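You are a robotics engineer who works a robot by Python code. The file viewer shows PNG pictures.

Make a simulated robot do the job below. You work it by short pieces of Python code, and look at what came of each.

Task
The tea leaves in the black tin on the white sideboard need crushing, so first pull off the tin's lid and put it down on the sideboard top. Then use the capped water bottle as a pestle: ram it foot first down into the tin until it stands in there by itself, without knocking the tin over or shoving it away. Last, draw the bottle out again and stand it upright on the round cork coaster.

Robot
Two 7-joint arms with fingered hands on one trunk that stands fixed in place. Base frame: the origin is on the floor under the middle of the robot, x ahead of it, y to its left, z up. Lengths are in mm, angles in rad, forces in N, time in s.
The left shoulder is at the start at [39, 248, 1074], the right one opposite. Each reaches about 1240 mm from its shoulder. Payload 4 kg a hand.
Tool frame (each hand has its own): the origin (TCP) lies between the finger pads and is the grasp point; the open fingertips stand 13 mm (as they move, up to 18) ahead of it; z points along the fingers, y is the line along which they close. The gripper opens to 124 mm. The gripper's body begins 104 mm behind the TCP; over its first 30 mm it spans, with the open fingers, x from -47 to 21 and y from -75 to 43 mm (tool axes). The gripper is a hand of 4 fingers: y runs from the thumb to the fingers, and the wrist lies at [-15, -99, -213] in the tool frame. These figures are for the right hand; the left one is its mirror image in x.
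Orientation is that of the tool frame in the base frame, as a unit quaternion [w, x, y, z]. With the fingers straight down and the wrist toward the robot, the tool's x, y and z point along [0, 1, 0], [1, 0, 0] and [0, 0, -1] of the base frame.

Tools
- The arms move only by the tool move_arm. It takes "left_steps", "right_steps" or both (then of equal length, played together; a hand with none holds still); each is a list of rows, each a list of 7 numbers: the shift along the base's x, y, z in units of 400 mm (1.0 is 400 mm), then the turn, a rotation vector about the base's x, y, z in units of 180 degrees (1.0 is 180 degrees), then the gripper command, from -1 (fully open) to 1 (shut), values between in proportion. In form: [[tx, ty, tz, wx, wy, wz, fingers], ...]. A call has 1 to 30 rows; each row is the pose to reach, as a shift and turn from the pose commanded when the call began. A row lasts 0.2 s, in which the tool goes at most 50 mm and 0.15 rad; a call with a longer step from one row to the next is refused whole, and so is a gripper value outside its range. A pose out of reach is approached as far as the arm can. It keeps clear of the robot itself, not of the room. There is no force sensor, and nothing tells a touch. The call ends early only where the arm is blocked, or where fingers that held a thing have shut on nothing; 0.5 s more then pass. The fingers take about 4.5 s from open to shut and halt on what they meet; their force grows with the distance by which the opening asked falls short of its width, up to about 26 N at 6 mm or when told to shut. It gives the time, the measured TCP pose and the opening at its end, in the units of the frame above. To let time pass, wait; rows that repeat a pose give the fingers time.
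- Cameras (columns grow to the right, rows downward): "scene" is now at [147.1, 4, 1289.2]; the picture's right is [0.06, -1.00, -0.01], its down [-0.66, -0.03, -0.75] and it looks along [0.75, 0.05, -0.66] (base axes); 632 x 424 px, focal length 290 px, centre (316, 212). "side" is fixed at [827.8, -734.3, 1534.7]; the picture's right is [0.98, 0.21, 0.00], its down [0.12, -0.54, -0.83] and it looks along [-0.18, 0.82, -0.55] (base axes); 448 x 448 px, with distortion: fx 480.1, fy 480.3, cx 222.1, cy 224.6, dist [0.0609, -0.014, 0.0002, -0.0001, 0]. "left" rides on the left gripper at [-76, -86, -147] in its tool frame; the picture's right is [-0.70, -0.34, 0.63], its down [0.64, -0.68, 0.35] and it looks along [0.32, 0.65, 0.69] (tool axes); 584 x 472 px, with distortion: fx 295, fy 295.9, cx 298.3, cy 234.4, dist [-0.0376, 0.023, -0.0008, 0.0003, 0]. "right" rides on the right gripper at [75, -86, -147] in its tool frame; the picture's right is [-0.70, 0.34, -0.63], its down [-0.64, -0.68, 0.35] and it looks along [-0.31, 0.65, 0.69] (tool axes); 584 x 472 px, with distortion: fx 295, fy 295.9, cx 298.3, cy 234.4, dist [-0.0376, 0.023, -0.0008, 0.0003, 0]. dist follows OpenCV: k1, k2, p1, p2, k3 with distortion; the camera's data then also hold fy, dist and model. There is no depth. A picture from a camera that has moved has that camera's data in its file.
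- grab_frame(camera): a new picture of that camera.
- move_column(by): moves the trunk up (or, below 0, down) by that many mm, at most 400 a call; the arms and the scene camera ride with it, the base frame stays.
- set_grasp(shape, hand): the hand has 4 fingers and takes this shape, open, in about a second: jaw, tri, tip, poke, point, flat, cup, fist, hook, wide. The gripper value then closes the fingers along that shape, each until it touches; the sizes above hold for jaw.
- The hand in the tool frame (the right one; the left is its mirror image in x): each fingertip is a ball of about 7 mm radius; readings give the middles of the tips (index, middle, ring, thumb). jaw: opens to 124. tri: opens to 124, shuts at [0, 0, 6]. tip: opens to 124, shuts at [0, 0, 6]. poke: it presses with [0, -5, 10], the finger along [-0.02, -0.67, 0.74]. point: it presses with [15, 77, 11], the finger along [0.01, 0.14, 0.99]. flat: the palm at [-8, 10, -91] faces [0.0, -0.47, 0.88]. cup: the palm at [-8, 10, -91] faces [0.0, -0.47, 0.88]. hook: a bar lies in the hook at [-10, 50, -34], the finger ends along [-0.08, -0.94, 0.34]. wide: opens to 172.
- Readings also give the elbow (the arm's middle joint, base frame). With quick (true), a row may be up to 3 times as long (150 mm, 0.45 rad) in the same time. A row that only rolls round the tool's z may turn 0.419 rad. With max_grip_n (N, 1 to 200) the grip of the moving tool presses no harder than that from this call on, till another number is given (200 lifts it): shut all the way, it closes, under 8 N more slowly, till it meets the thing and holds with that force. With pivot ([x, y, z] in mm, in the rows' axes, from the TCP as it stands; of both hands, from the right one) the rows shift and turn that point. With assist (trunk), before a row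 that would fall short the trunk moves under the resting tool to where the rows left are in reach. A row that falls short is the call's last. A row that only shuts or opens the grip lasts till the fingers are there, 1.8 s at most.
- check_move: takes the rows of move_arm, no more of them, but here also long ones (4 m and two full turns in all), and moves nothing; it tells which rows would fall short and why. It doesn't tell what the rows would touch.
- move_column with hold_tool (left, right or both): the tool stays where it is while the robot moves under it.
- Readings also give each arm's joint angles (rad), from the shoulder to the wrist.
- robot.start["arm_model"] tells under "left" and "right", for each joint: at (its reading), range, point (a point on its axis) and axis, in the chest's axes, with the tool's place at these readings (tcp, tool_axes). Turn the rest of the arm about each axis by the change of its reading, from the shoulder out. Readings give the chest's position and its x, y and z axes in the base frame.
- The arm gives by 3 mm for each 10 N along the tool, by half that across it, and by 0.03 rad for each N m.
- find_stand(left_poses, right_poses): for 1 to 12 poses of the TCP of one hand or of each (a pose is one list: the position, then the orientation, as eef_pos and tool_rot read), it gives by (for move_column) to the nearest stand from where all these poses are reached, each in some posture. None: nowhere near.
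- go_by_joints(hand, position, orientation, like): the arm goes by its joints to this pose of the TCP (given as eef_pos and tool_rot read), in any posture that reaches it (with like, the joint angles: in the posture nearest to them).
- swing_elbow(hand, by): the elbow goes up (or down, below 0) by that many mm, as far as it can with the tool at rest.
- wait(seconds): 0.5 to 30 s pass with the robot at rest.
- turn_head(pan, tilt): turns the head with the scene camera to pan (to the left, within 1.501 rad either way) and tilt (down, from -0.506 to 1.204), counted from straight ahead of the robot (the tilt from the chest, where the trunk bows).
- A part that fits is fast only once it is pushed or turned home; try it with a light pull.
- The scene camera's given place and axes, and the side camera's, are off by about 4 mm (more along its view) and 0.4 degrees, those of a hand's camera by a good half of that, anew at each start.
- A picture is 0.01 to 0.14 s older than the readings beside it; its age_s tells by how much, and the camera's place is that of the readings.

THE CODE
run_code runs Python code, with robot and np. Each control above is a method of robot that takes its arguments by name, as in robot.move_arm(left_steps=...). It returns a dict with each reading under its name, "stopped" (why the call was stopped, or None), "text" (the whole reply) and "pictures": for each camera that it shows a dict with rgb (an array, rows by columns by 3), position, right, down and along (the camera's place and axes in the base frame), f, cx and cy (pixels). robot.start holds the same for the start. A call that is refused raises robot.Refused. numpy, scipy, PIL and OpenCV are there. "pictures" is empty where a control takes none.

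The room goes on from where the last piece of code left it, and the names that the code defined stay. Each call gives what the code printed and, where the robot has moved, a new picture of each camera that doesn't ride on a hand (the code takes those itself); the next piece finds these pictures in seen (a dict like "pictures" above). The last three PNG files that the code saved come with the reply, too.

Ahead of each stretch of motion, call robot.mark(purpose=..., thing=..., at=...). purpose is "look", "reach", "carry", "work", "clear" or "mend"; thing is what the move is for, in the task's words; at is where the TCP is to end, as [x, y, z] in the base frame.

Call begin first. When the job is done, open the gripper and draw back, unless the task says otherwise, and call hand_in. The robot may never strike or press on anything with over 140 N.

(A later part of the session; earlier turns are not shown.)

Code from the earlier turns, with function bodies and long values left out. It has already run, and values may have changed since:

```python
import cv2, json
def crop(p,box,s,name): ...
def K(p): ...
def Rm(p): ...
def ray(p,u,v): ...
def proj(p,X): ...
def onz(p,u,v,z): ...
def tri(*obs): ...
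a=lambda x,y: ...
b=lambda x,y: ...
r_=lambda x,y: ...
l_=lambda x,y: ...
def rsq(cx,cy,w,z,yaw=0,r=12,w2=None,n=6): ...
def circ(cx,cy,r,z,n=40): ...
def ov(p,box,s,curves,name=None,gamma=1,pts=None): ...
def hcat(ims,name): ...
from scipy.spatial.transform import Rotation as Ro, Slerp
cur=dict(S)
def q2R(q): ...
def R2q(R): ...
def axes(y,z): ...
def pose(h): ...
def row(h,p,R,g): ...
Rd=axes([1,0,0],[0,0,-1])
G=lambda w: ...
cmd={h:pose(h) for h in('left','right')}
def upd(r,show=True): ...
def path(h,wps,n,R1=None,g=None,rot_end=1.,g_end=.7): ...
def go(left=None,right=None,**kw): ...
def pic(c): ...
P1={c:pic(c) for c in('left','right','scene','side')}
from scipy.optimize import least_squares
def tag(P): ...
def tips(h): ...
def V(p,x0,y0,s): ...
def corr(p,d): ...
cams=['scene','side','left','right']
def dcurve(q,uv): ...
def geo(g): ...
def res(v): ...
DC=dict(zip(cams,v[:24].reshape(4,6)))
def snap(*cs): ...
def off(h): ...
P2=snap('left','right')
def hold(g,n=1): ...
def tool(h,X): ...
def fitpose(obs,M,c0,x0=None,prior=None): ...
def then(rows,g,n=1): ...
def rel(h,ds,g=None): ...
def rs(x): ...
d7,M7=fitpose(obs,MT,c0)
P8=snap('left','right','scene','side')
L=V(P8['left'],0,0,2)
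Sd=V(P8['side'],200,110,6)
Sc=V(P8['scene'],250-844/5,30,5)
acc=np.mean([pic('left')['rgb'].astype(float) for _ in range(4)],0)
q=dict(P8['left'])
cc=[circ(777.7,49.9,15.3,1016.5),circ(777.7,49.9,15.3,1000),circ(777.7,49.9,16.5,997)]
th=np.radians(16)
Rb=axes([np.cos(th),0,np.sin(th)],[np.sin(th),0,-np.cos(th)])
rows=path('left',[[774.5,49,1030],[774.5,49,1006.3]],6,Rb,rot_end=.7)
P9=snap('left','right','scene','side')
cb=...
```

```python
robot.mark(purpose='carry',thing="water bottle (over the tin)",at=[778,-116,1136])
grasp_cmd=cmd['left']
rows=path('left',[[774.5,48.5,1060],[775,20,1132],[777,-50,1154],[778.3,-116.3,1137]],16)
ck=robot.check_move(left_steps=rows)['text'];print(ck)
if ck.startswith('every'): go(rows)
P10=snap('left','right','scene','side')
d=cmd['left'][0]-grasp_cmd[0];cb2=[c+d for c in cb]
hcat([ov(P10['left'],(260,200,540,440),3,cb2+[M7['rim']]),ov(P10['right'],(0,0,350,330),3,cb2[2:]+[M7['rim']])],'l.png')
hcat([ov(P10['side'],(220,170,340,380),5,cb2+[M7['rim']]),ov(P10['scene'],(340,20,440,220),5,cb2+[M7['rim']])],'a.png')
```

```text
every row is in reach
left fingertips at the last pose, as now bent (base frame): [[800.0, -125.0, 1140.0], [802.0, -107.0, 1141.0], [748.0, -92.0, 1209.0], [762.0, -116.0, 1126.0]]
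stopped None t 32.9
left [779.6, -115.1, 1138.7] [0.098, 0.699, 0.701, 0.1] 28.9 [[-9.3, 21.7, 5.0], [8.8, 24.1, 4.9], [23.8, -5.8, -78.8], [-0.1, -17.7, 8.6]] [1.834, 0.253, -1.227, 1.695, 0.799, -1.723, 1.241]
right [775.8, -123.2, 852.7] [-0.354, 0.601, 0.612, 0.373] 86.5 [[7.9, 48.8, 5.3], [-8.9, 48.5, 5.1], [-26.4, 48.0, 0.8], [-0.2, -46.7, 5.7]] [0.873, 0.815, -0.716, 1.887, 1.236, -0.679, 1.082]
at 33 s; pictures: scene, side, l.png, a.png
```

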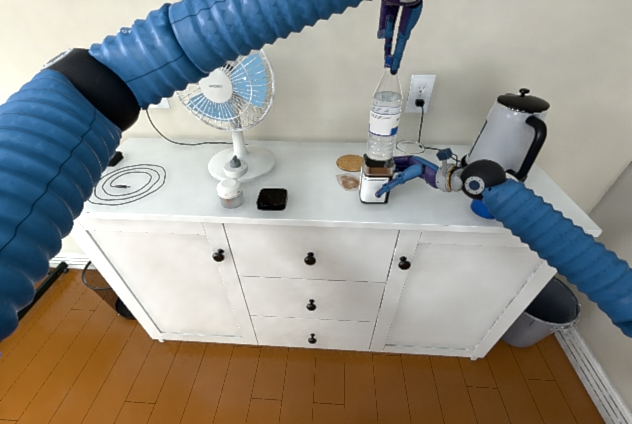

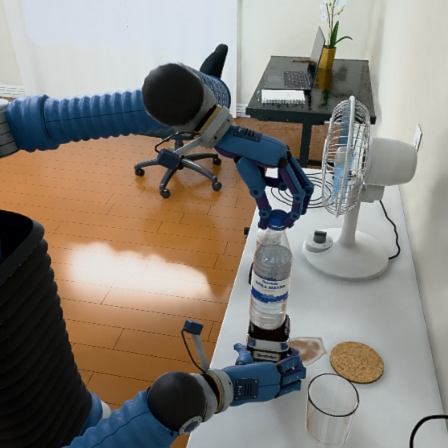

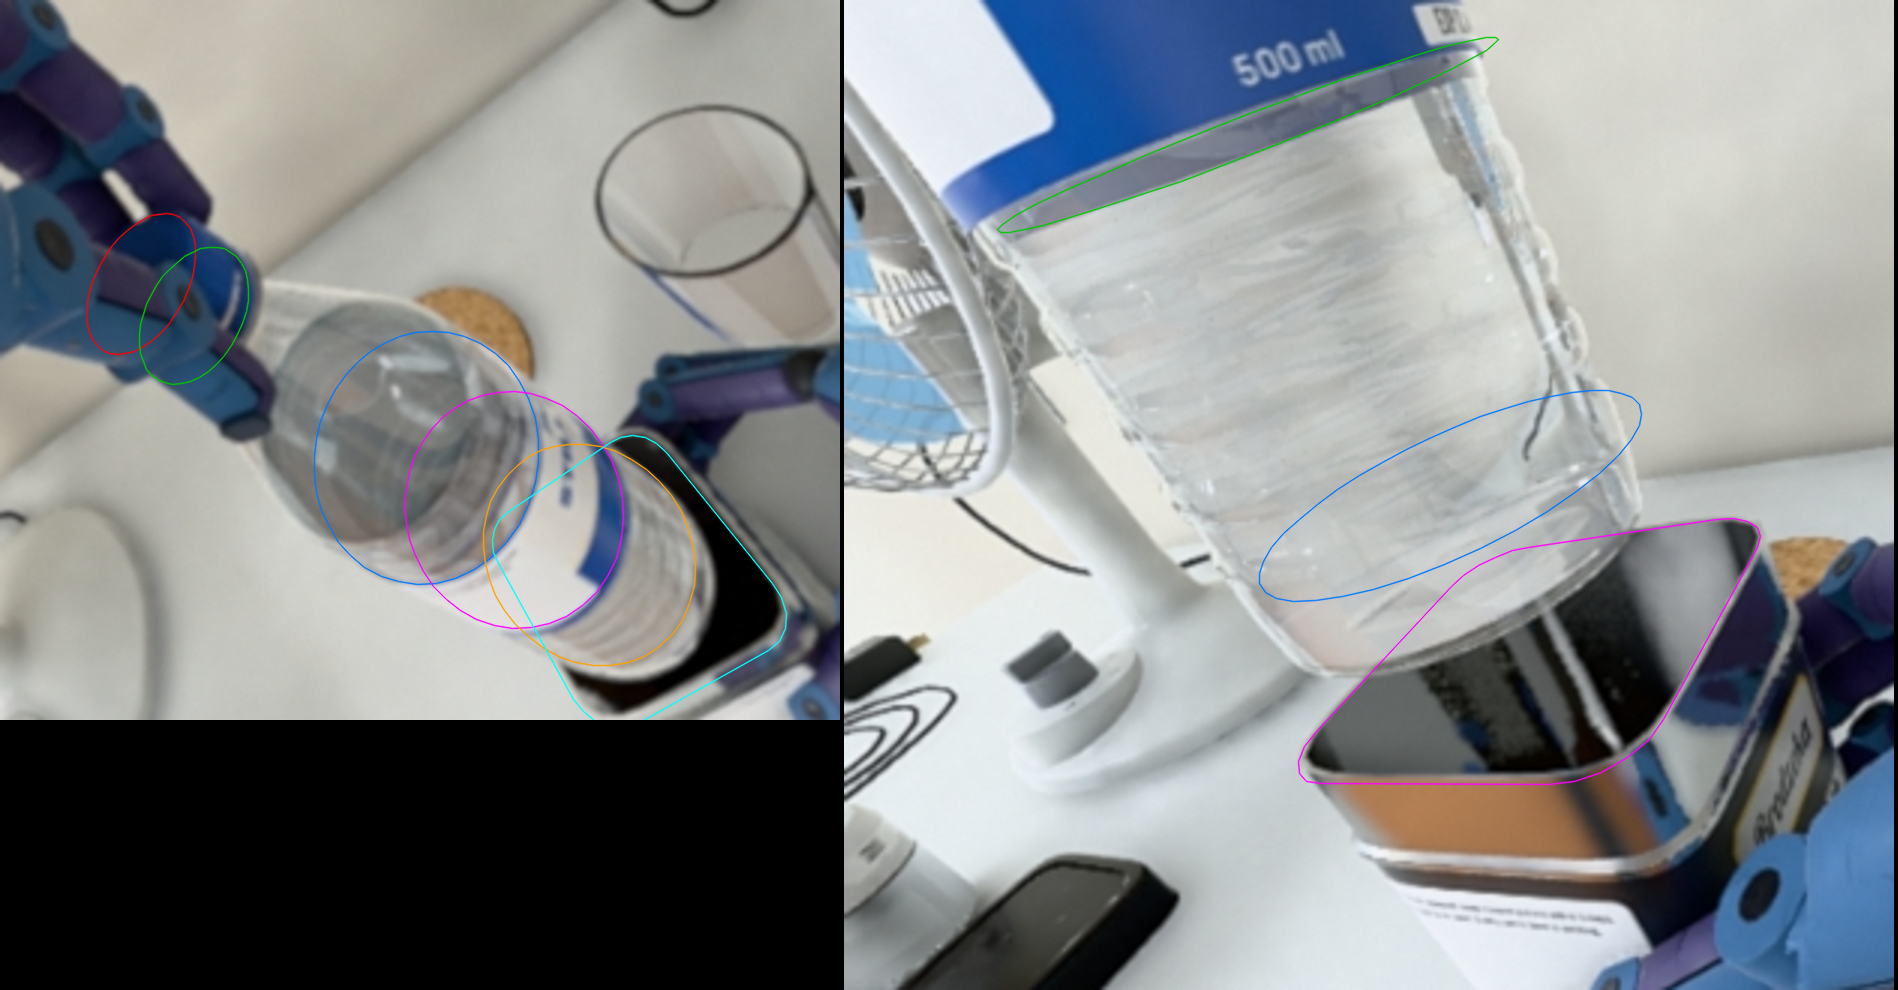

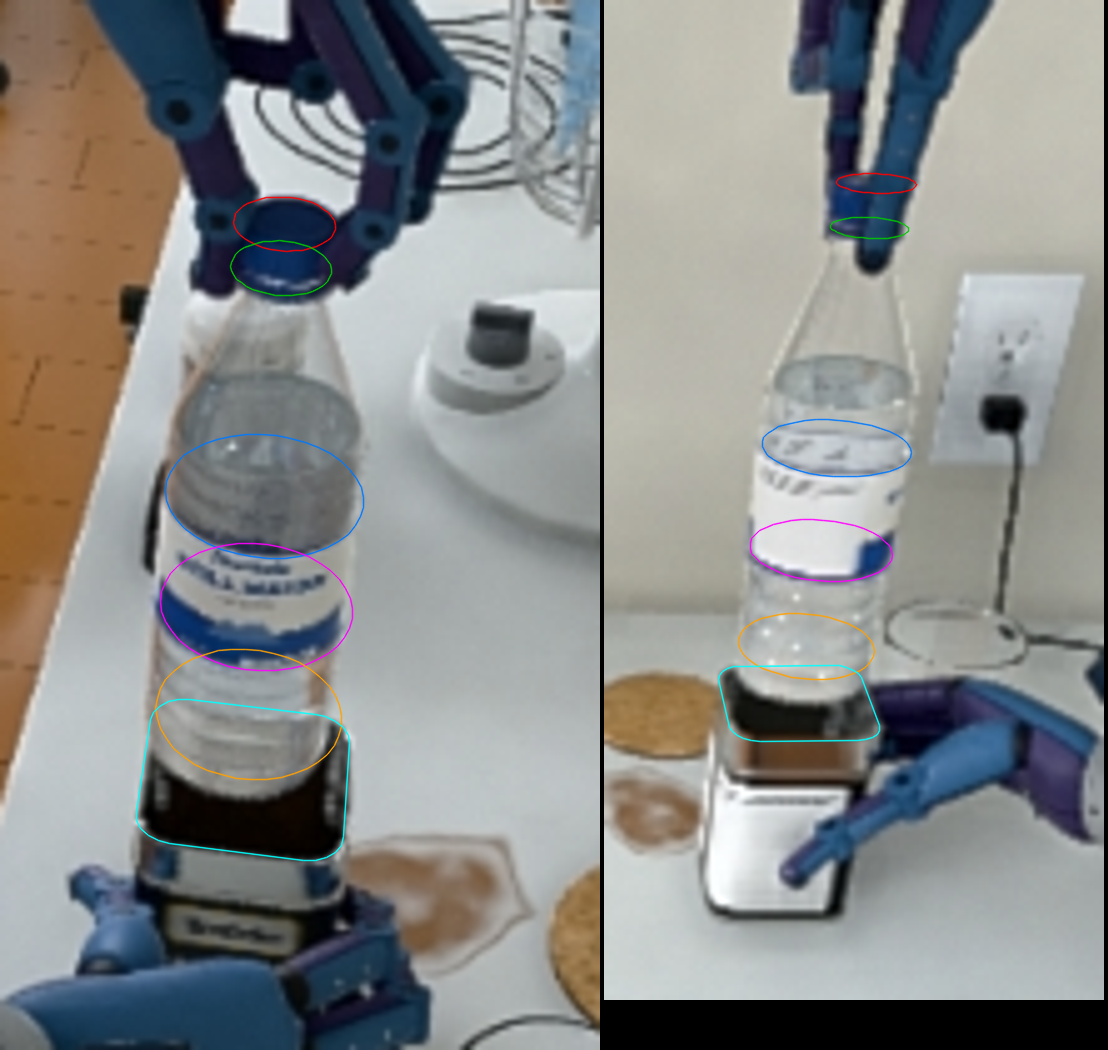

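```python
L=V(P10['left'],260,200,3);Rr=V(P10['right'],-844/3,0,3);Sd=V(P10['side'],220,170,5);Sc=V(P10['scene'],340-604/5,20,5)
sil=[(Rr(943,190),32.3),(Rr(1475,42),32.3),(Rr(1240,602),32.3),(Rr(1625,440),32.3),(Rr(1075,358),32.3),(Rr(1555,272),32.3),
(Sd(153,600),32.3),(Sd(346,615),32.3),(Sd(146,720),32.3),(Sd(336,720),32.3),(Sd(163,490),32.3),(Sd(359,500),32.3),
(Sc(756,460),32.3),(Sc(910,460),32.3),(Sc(746,555),32.3),(Sc(896,555),32.3),(Sc(741,650),32.3),(Sc(880,660),32.3),
(L(400,592),32.3),(L(480,626),32.3),(L(560,401),32.3),(L(660,472),32.3)]
capc=cb2[0].mean(0)+[1,0.5,-8]
def fitaxis(sil,capc):
    def rs(x):
        A=np.array([x[0],x[1],capc[2]]);Bp=np.array([x[2],x[3],capc[2]-200]);u=(A-Bp)/np.linalg.norm(A-Bp);out=[]
        for o,rad in sil:
            c,r=ray(*o);n=np.cross(u,r);n/=np.linalg.norm(n);out.append((abs((c-A)@n)-rad-x[4])/(1+np.linalg.norm(c-Bp)/1000))
        return np.r_[out,(x[:2]-capc[:2])/1.2,x[4]/1]
    s=least_squares(rs,np.r_[capc[:2],capc[:2],0]);print('cap',s.x[:2],'foot',s.x[2:4],'dr',s.x[4],s.fun.round(1));return s.x
ax=fitaxis(sil,capc)
obs={'rim':[Rr(*q) for q in[(1728,519),(1650,527),(1360,688),(1303,760),(1380,776),(1550,776),(1640,745),(1705,645),(1762,540)]]+[L(*q) for q in[(640,433),(720,525),(785,612),(720,672),(600,714),(560,668)]]+[Sd(240,846),Sd(300,854),Sd(142,770),Sd(349,780),Sc(800,739),Sc(720,690),Sc(873,705)]}
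d10,M10=fitpose(obs,{'rim':M7['rim']},M7['rim'].mean(0),prior=np.array([5,5,2,.005,.005,.03]));print(M10['rim'].mean(0))
```

```text
cap [ 782.454 -114.476] foot [ 777.068 -115.615] dr -0.21395897865606733 [-0.2 -1.   0.2 -1.6 -0.8 -2.1  0.   0.3 -0.4  1.1 -0.2 -0.1  1.  -0.   0.9  0.6 -0.4  1.2  0.2 -0.5  1.1  2.3  0.1  0.4 -0.2]
shift [ 1.056 -0.318  0.277] rot deg [-0.033  0.022  0.311] rms 0.5546101101053525
[ 782.535 -115.494  914.733]
at 33 s; pictures: none, as the robot has not moved
```

```python
robot.mark(purpose='work',thing="water bottle (foot first into the tin)",at=[778,-116,1106])
dR=Ro.from_rotvec(np.radians([.25,-1.5,0]));p0=cmd['left'][0]
rows=path('left',[p0+[-.8,-.7,-8],p0+[-.8,-.7,-32]],6,dR*cmd['left'][1],rot_end=.25)
go(rows)
P11=snap('left','right','scene','side')
d=cmd['left'][0]-grasp_cmd[0]+[1,0.7,0];cb2=[c+d for c in cb]
hcat([ov(P11['left'],(260,200,560,472),3,cb2+[M10['rim']]),ov(P11['right'],(0,0,350,400),3,cb2[2:]+[M10['rim']])],'l.png')
hcat([ov(P11['side'],(220,170,340,380),5,cb2+[M10['rim']]),ov(P11['scene'],(340,20,440,220),5,cb2+[M10['rim']])],'a.png')
```

```text
stopped None t 34.4
left [775.2, -115.6, 1114.8] [0.108, 0.697, 0.7, 0.11] 25.3 [[-9.1, 22.6, 5.3], [8.9, 25.8, 6.0], [23.8, -5.8, -78.8], [1.0, -15.8, 7.7]] [1.803, 0.264, -1.244, 1.733, 0.75, -1.712, 1.267]
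right [775.3, -123.1, 852.7] [-0.353, 0.601, 0.612, 0.373] 86.5 [[7.9, 48.8, 5.3], [-8.9, 48.5, 5.1], [-25.5, 49.0, 1.2], [-0.4, -45.8, 6.4]] [0.871, 0.815, -0.716, 1.885, 1.236, -0.675, 1.079]
at 34 s; pictures: scene, side, l.png, a.png
```

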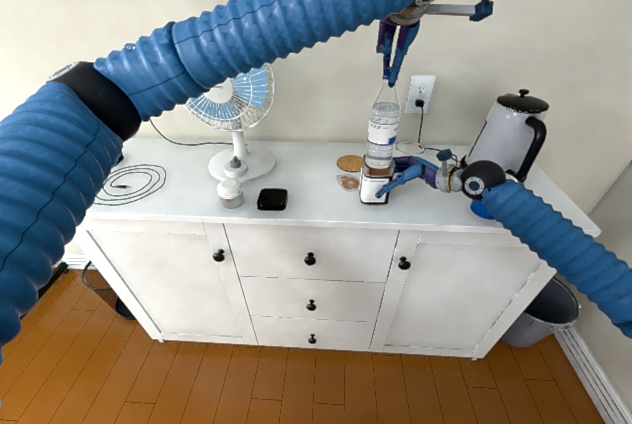

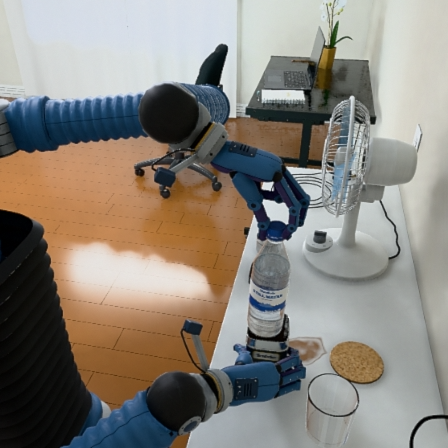

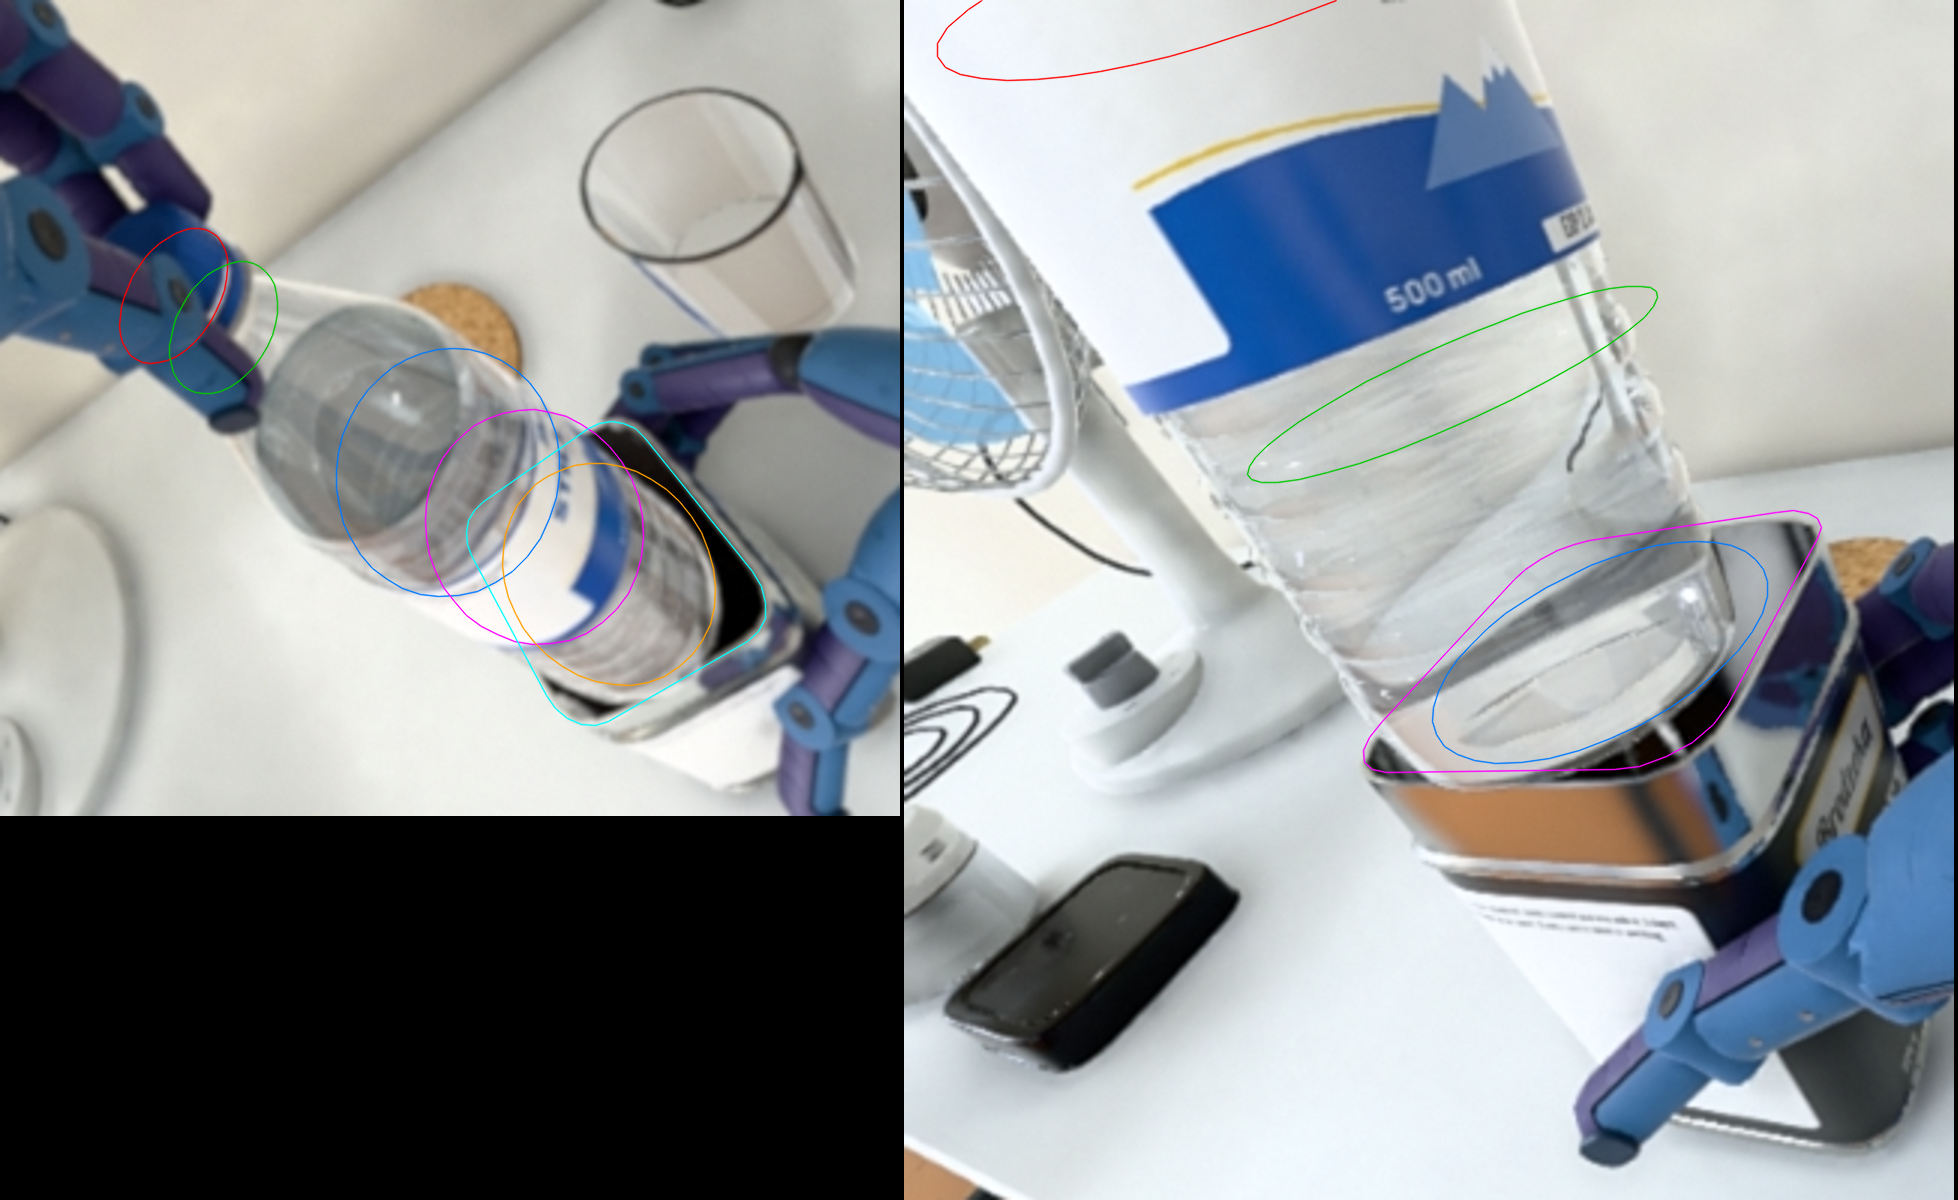

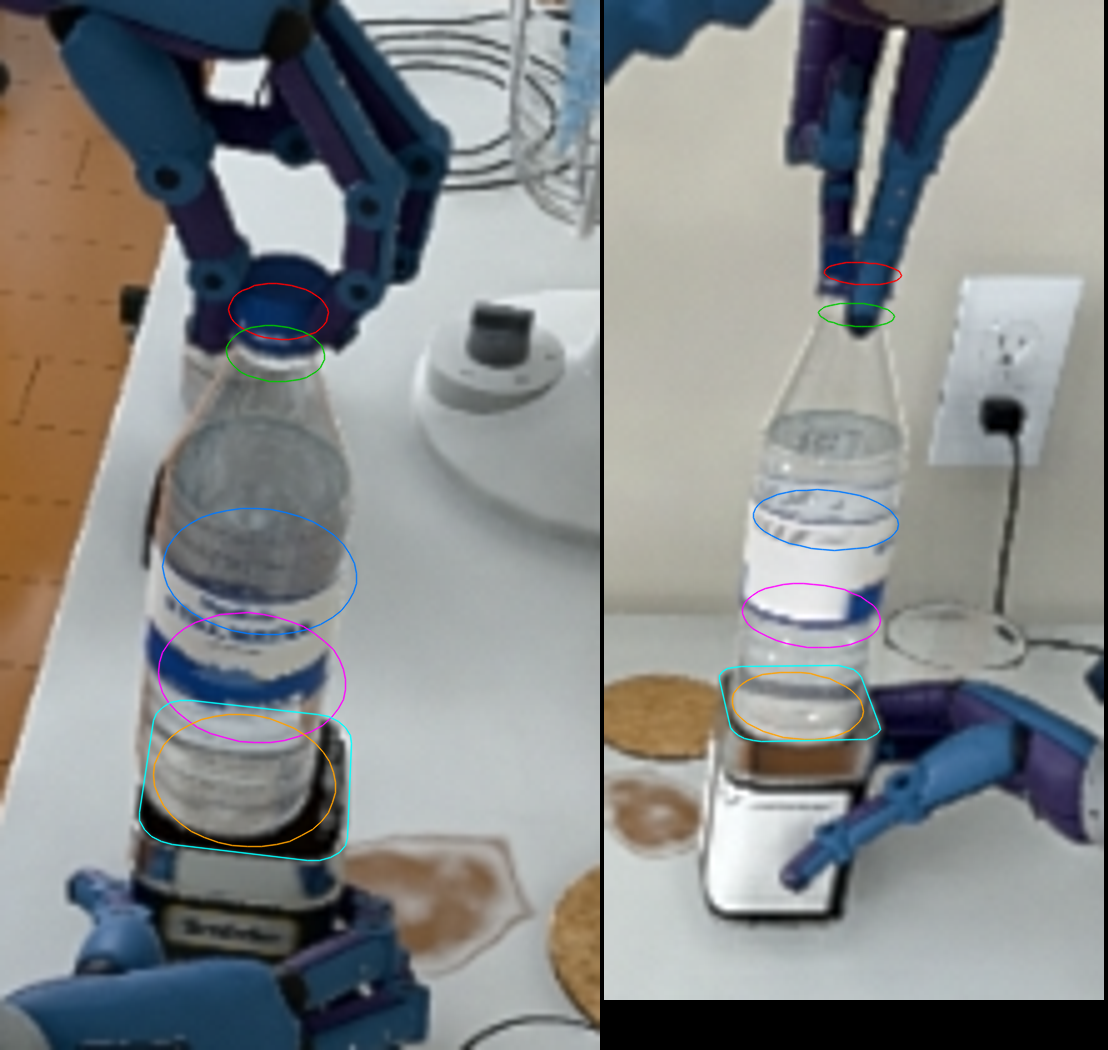

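```python
L=V(P11['left'],260,200,3);Rr=V(P11['right'],-904/3,0,3);Sd=V(P11['side'],220,170,5);Sc=V(P11['scene'],340-604/5,20,5)
sil=[(o,32.3) for o in [Rr(1125,387),Rr(1590,215),Rr(1515,10),Rr(1390,730),Rr(1715,540),Rr(1240,540),Rr(1655,400),
Sd(145,660),Sd(334,670),Sd(139,760),Sd(321,760),Sd(152,550),Sd(347,540),Sc(750,510),Sc(899,520),Sc(741,600),Sc(886,600),Sc(872,680),L(420,606),L(490,643),L(560,406),L(660,490)]]
ax=fitaxis(sil,np.array([781.5,-115,1121]))
print(cmd['left'][0],tips('left'))
```

```text
cap [ 781.171 -114.898] foot [ 774.69  -114.357] dr -0.3649076867812156 [ 0.8 -0.9 -0.4 -0.8 -0.9  0.5 -1.6 -0.1  0.4 -0.5  0.4  0.3 -0.5  1.1  0.   0.8  0.4  0.6 -0.9 -1.   1.7  1.5 -0.3  0.1 -0.4]
[ 777.5 -117.  1105. ] [[ 798.382 -124.597 1116.618]
 [ 801.56  -106.582 1116.965]
 [ 745.558  -92.094 1188.137]
 [ 762.493 -114.633 1102.654]]
at 34 s; pictures: none, as the robot has not moved
```

```python
robot.mark(purpose='mend',thing="water bottle (off the rim, centre it)",at=[780,-116,1122])
go(rel('left',[[0,0,5],[0,0,11],[1.5,0,15],[3,0,16]]))
def showb(P,cap,foot):
    cap=np.array(cap,float);u=(cap-np.r_[foot,cap[2]-200])/200
    cs=[circ(*(cap-u*dz)[:2],r,cap[2]-dz) for dz,r in[(-8,15.3),(8,15.3),(96.4,32.2),(143.9,32.2),(193,32.2)]]
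    hcat([ov(P['left'],(260,200,560,472),3,cs+[M10['rim']]),ov(P['right'],(0,0,350,400),3,cs[2:]+[M10['rim']])],'l.png')
    hcat([ov(P['side'],(220,200,340,380),6,cs+[M10['rim']]),ov(P['scene'],(340,50,440,220),6,cs+[M10['rim']])],'a.png')
P12=snap('left','right','scene','side')
showb(P12,[782,-115.5,1128],[782,-115.5]);print(tips('left'))
```

```text
stopped None t 35.6
left [779.9, -116.4, 1123.4] [0.104, 0.698, 0.7, 0.109] 25.3 [[-9.1, 22.6, 5.3], [10.0, 24.1, 6.1], [23.8, -5.8, -78.8], [-0.6, -16.5, 8.2]] [1.82, 0.258, -1.244, 1.714, 0.77, -1.71, 1.257]
right [776.0, -123.1, 852.7] [-0.353, 0.602, 0.612, 0.373] 86.6 [[7.9, 48.8, 5.3], [-8.9, 48.5, 5.1], [-26.3, 47.9, 0.9], [0.0, -46.5, 5.8]] [0.874, 0.815, -0.714, 1.888, 1.236, -0.679, 1.082]
[[ 803.088 -125.421 1125.011]
 [ 804.684 -106.313 1124.82 ]
 [ 750.805  -93.195 1197.052]
 [ 766.593 -116.968 1110.654]]
at 36 s; pictures: scene, side, l.png, a.png
```

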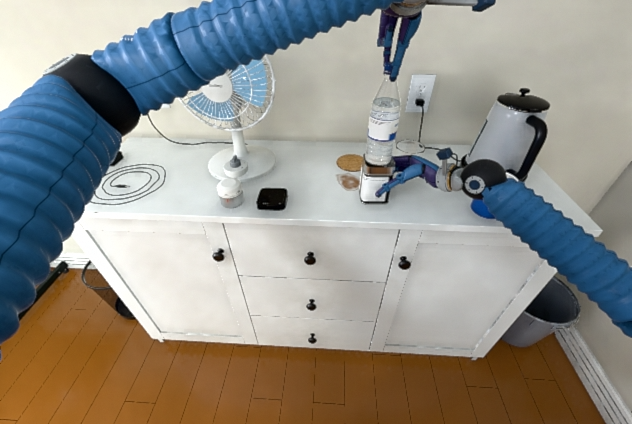

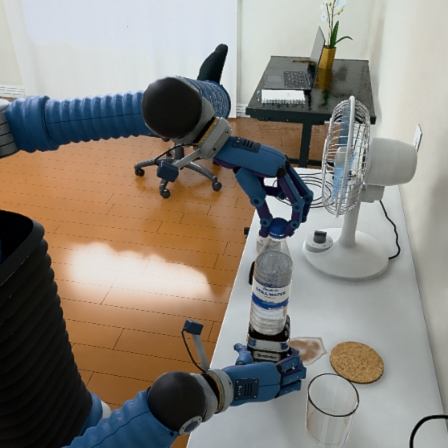

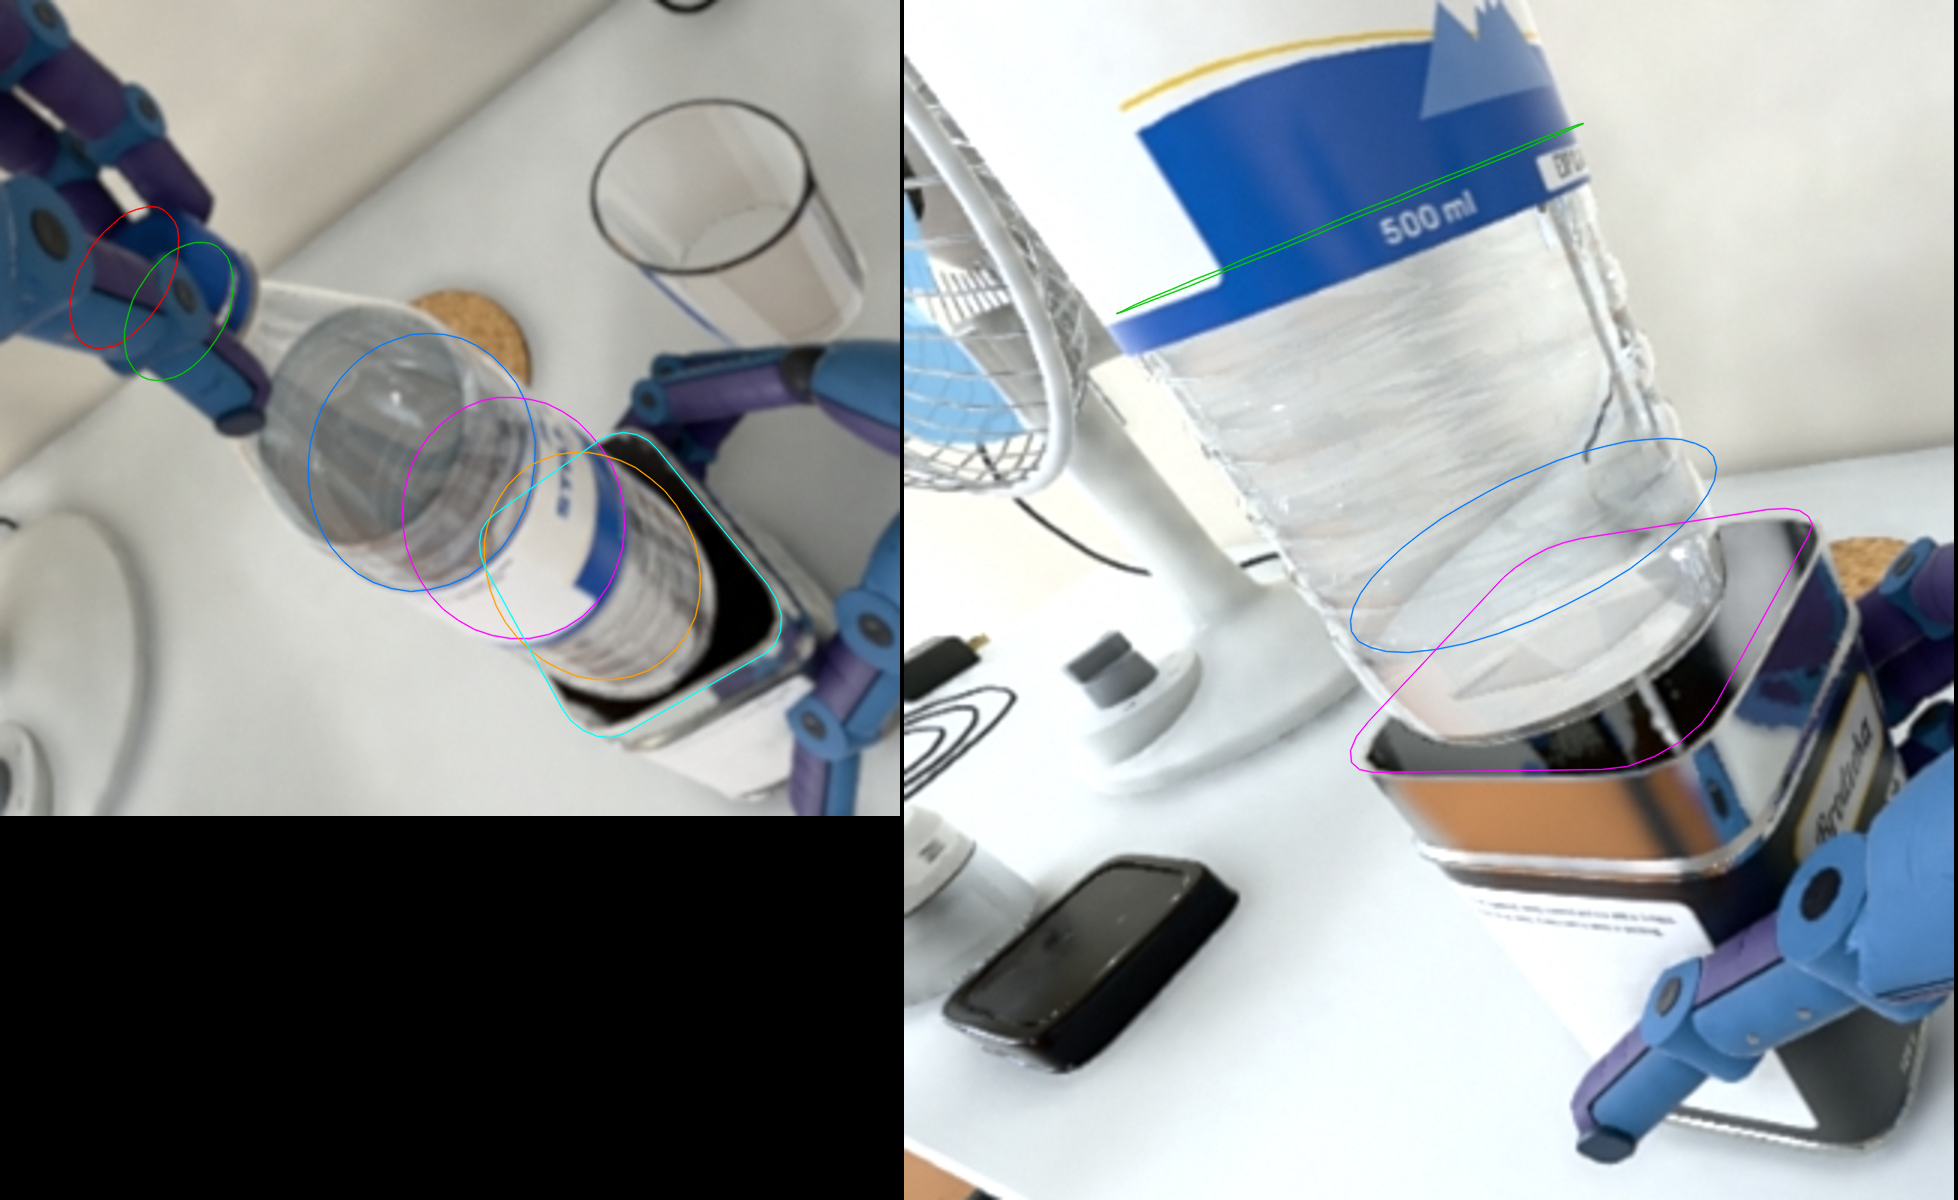

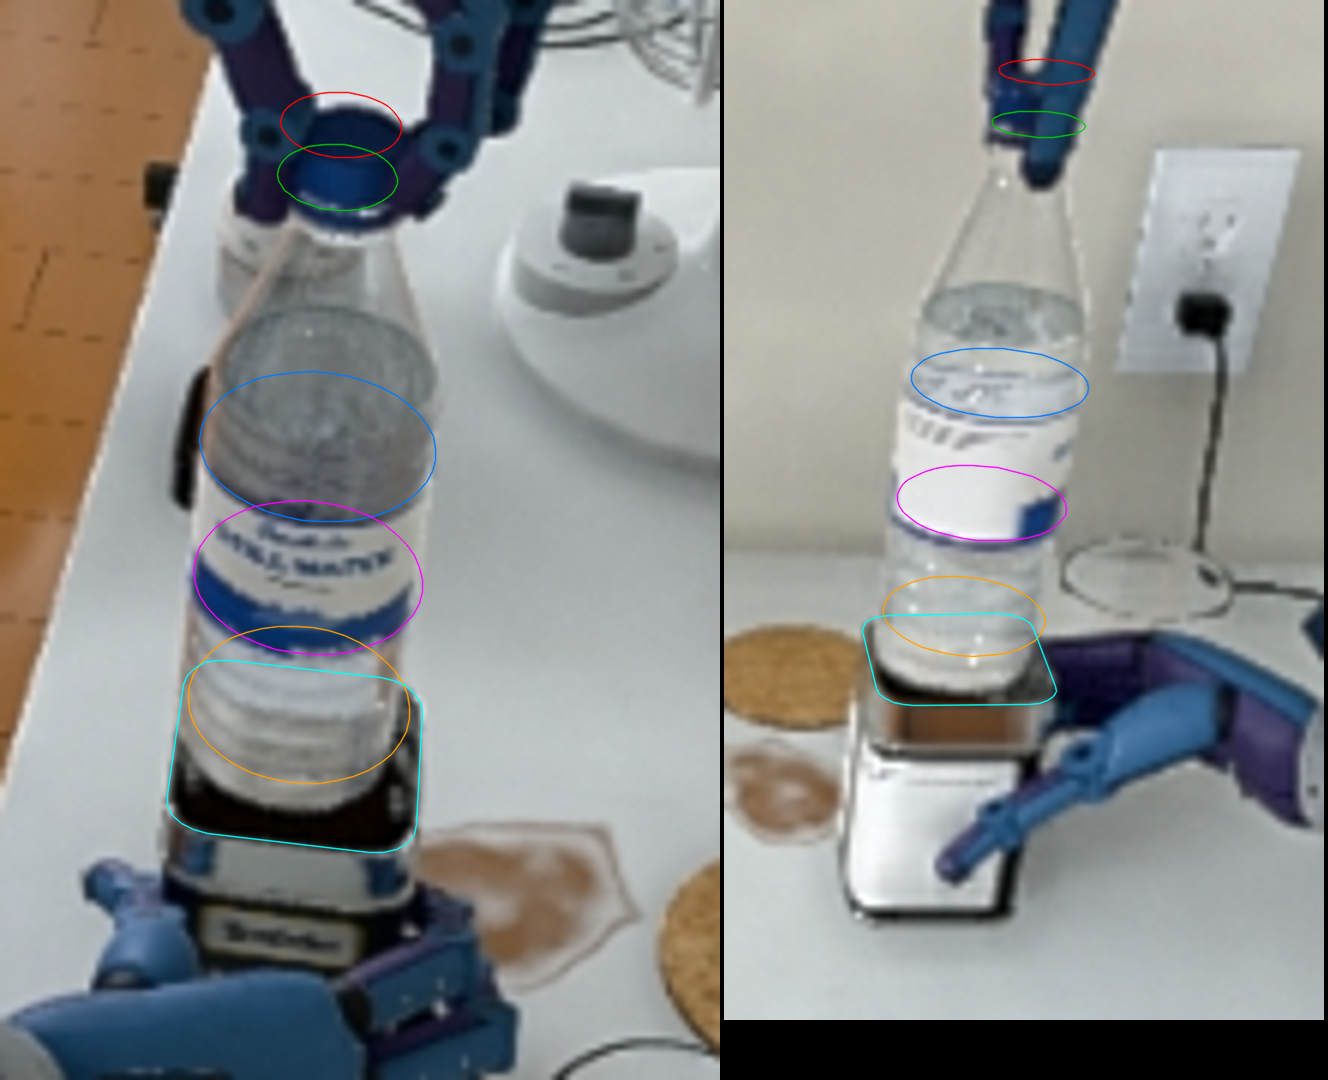

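```python
L=V(P12['left'],260,200,3);Rr=V(P12['right'],-904/3,0,3);Sd=V(P12['side'],220,200,6);Sc=V(P12['scene'],340-724/6,50,6)
sil=[Rr(1107,327),Rr(1583,150),Rr(1525,10),Rr(1365,685),Rr(1712,520),Rr(1235,500),Rr(1655,360),
Sd(189,570),Sd(417,590),Sd(179,700),Sd(402,690),Sd(199,450),Sd(433,470),Sc(903,400),Sc(1084,400),Sc(891,510),Sc(1068,510),Sc(1048,620),Sc(884,620),L(420,607),L(490,641),L(560,406),L(660,480)]
rim=[Rr(*q) for q in[(1788,519),(1730,524),(1405,705),(1364,760),(1440,776),(1610,776),(1700,745),(1765,645),(1822,540)]]+[L(*q) for q in[(628,432),(705,515),(783,618),(715,680),(610,732),(550,680)]]+[Sd(280,839),Sd(360,849),Sd(170,750),Sd(418,760),Sc(960,706),Sc(864,650),Sc(1046,665)]
def joint(sil,rim,capc):
    def rs(x):
        A=np.array([x[0],x[1],capc[2]]);Bp=np.array([x[2],x[3],capc[2]-200]);u=(A-Bp)/np.linalg.norm(A-Bp);out=[]
        O=dict(zip(cams,x[10:].reshape(4,3)))
        for o in sil:
            c,r=ray(*o);c=c+O[o[0]['cam']];n=np.cross(u,r);n/=np.linalg.norm(n);out.append((abs((c-A)@n)-x[4])/(.5+np.linalg.norm(c-Bp)/1000))
        C=rsq(x[5],x[6],x[7],x[8],x[9],13)
        for p,uu,w in rim:
            dist=np.linalg.norm(C.mean(0)-p['position'])
            out.append(dcurve(proj(p,C-O[p['cam']]),np.array([uu,w]))*dist/p['f']/(.5+dist/1000))
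        return np.r_[out,(x[:2]-capc[:2])/2,(x[4]-32.2)/1,(x[8]-914.5)/1.5,x[10:]/1.5]
    s=least_squares(rs,np.r_[capc[:2],capc[:2],32.2,782,-115.5,71.5,914.5,.05,np.zeros(12)],x_scale='jac');x=s.x
    print('cap',x[:2],'foot',x[2:4],'r',x[4],'rim',x[5:10],'\n',s.fun.round(1));return x
jx=joint(sil,rim,np.array([785,-116,1124]))
a1=pic('right')['rgb'].astype(float);print(np.abs(cv2.blur(a1,(3,3))-cv2.blur(P12['right']['rgb'].astype(float),(3,3)))[0:120,60:230].max())
```

```text
cap [ 785.322 -114.73 ] foot [ 777.884 -115.076] r 32.11139402069925 rim [ 783.289 -115.345   71.726  913.628    0.048] 
 [ 0.3  0.3 -0.6 -0.4 -2.2 -0.4 -1.2 -0.4  0.4 -0.8  0.5 -0.1  0.   0.9 -0.1  1.   0.9  0.7 -0.7  0.4 -0.2  0.9  2.6  0.2  0.6 -0.7  0.1 -0.6 -1.   0.5  0.9
  1.6 -0.1 -3.2  0.7  0.3 -0.5 -0.  -0.3 -0.3  1.4 -0.8 -0.1  0.8  0.5  0.2  0.6 -0.1 -0.6  0.2 -0.2 -0.1  0.1 -0.6 -0.5 -0.1  0.5  0.1 -0.3 -0.2  1.2]
16.44444444444443
at 36 s; pictures: none, as the robot has not moved
```

```python
robot.mark(purpose='work',thing="water bottle (foot first into the tin)",at=[785,-116,1110])
go(rel('left',[[2,0,0],[4.2,-.2,0],[5.3,-.3,0],[5.3,-.3,-1],[5.3,-.3,-3],[5.3,-.3,-6],[5.3,-.3,-9.5],[5.3,-.3,-13]]))
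P13=snap('left','right','scene','side')
showb(P13,[790,-115.3,1110.5],[783,-115.3]);print(tips('left'))
```

```text
stopped None t 37.7
left [784.3, -117.2, 1114.7] [0.105, 0.698, 0.699, 0.109] 25.2 [[-9.1, 22.6, 5.3], [10.0, 24.1, 6.1], [23.8, -5.8, -78.8], [0.2, -15.4, 8.1]] [1.806, 0.258, -1.25, 1.71, 0.752, -1.7, 1.258]
right [775.5, -122.8, 852.7] [-0.352, 0.602, 0.612, 0.373] 86.6 [[7.9, 48.8, 5.3], [-8.9, 48.5, 5.1], [-26.3, 47.9, 0.9], [-0.4, -44.8, 7.8]] [0.873, 0.815, -0.716, 1.887, 1.234, -0.677, 1.082]
[[ 807.471 -126.257 1116.359]
 [ 809.098 -107.152 1116.148]
 [ 755.124  -93.861 1188.277]
 [ 772.03  -116.961 1102.363]]
at 38 s; pictures: scene, side, l.png, a.png
```

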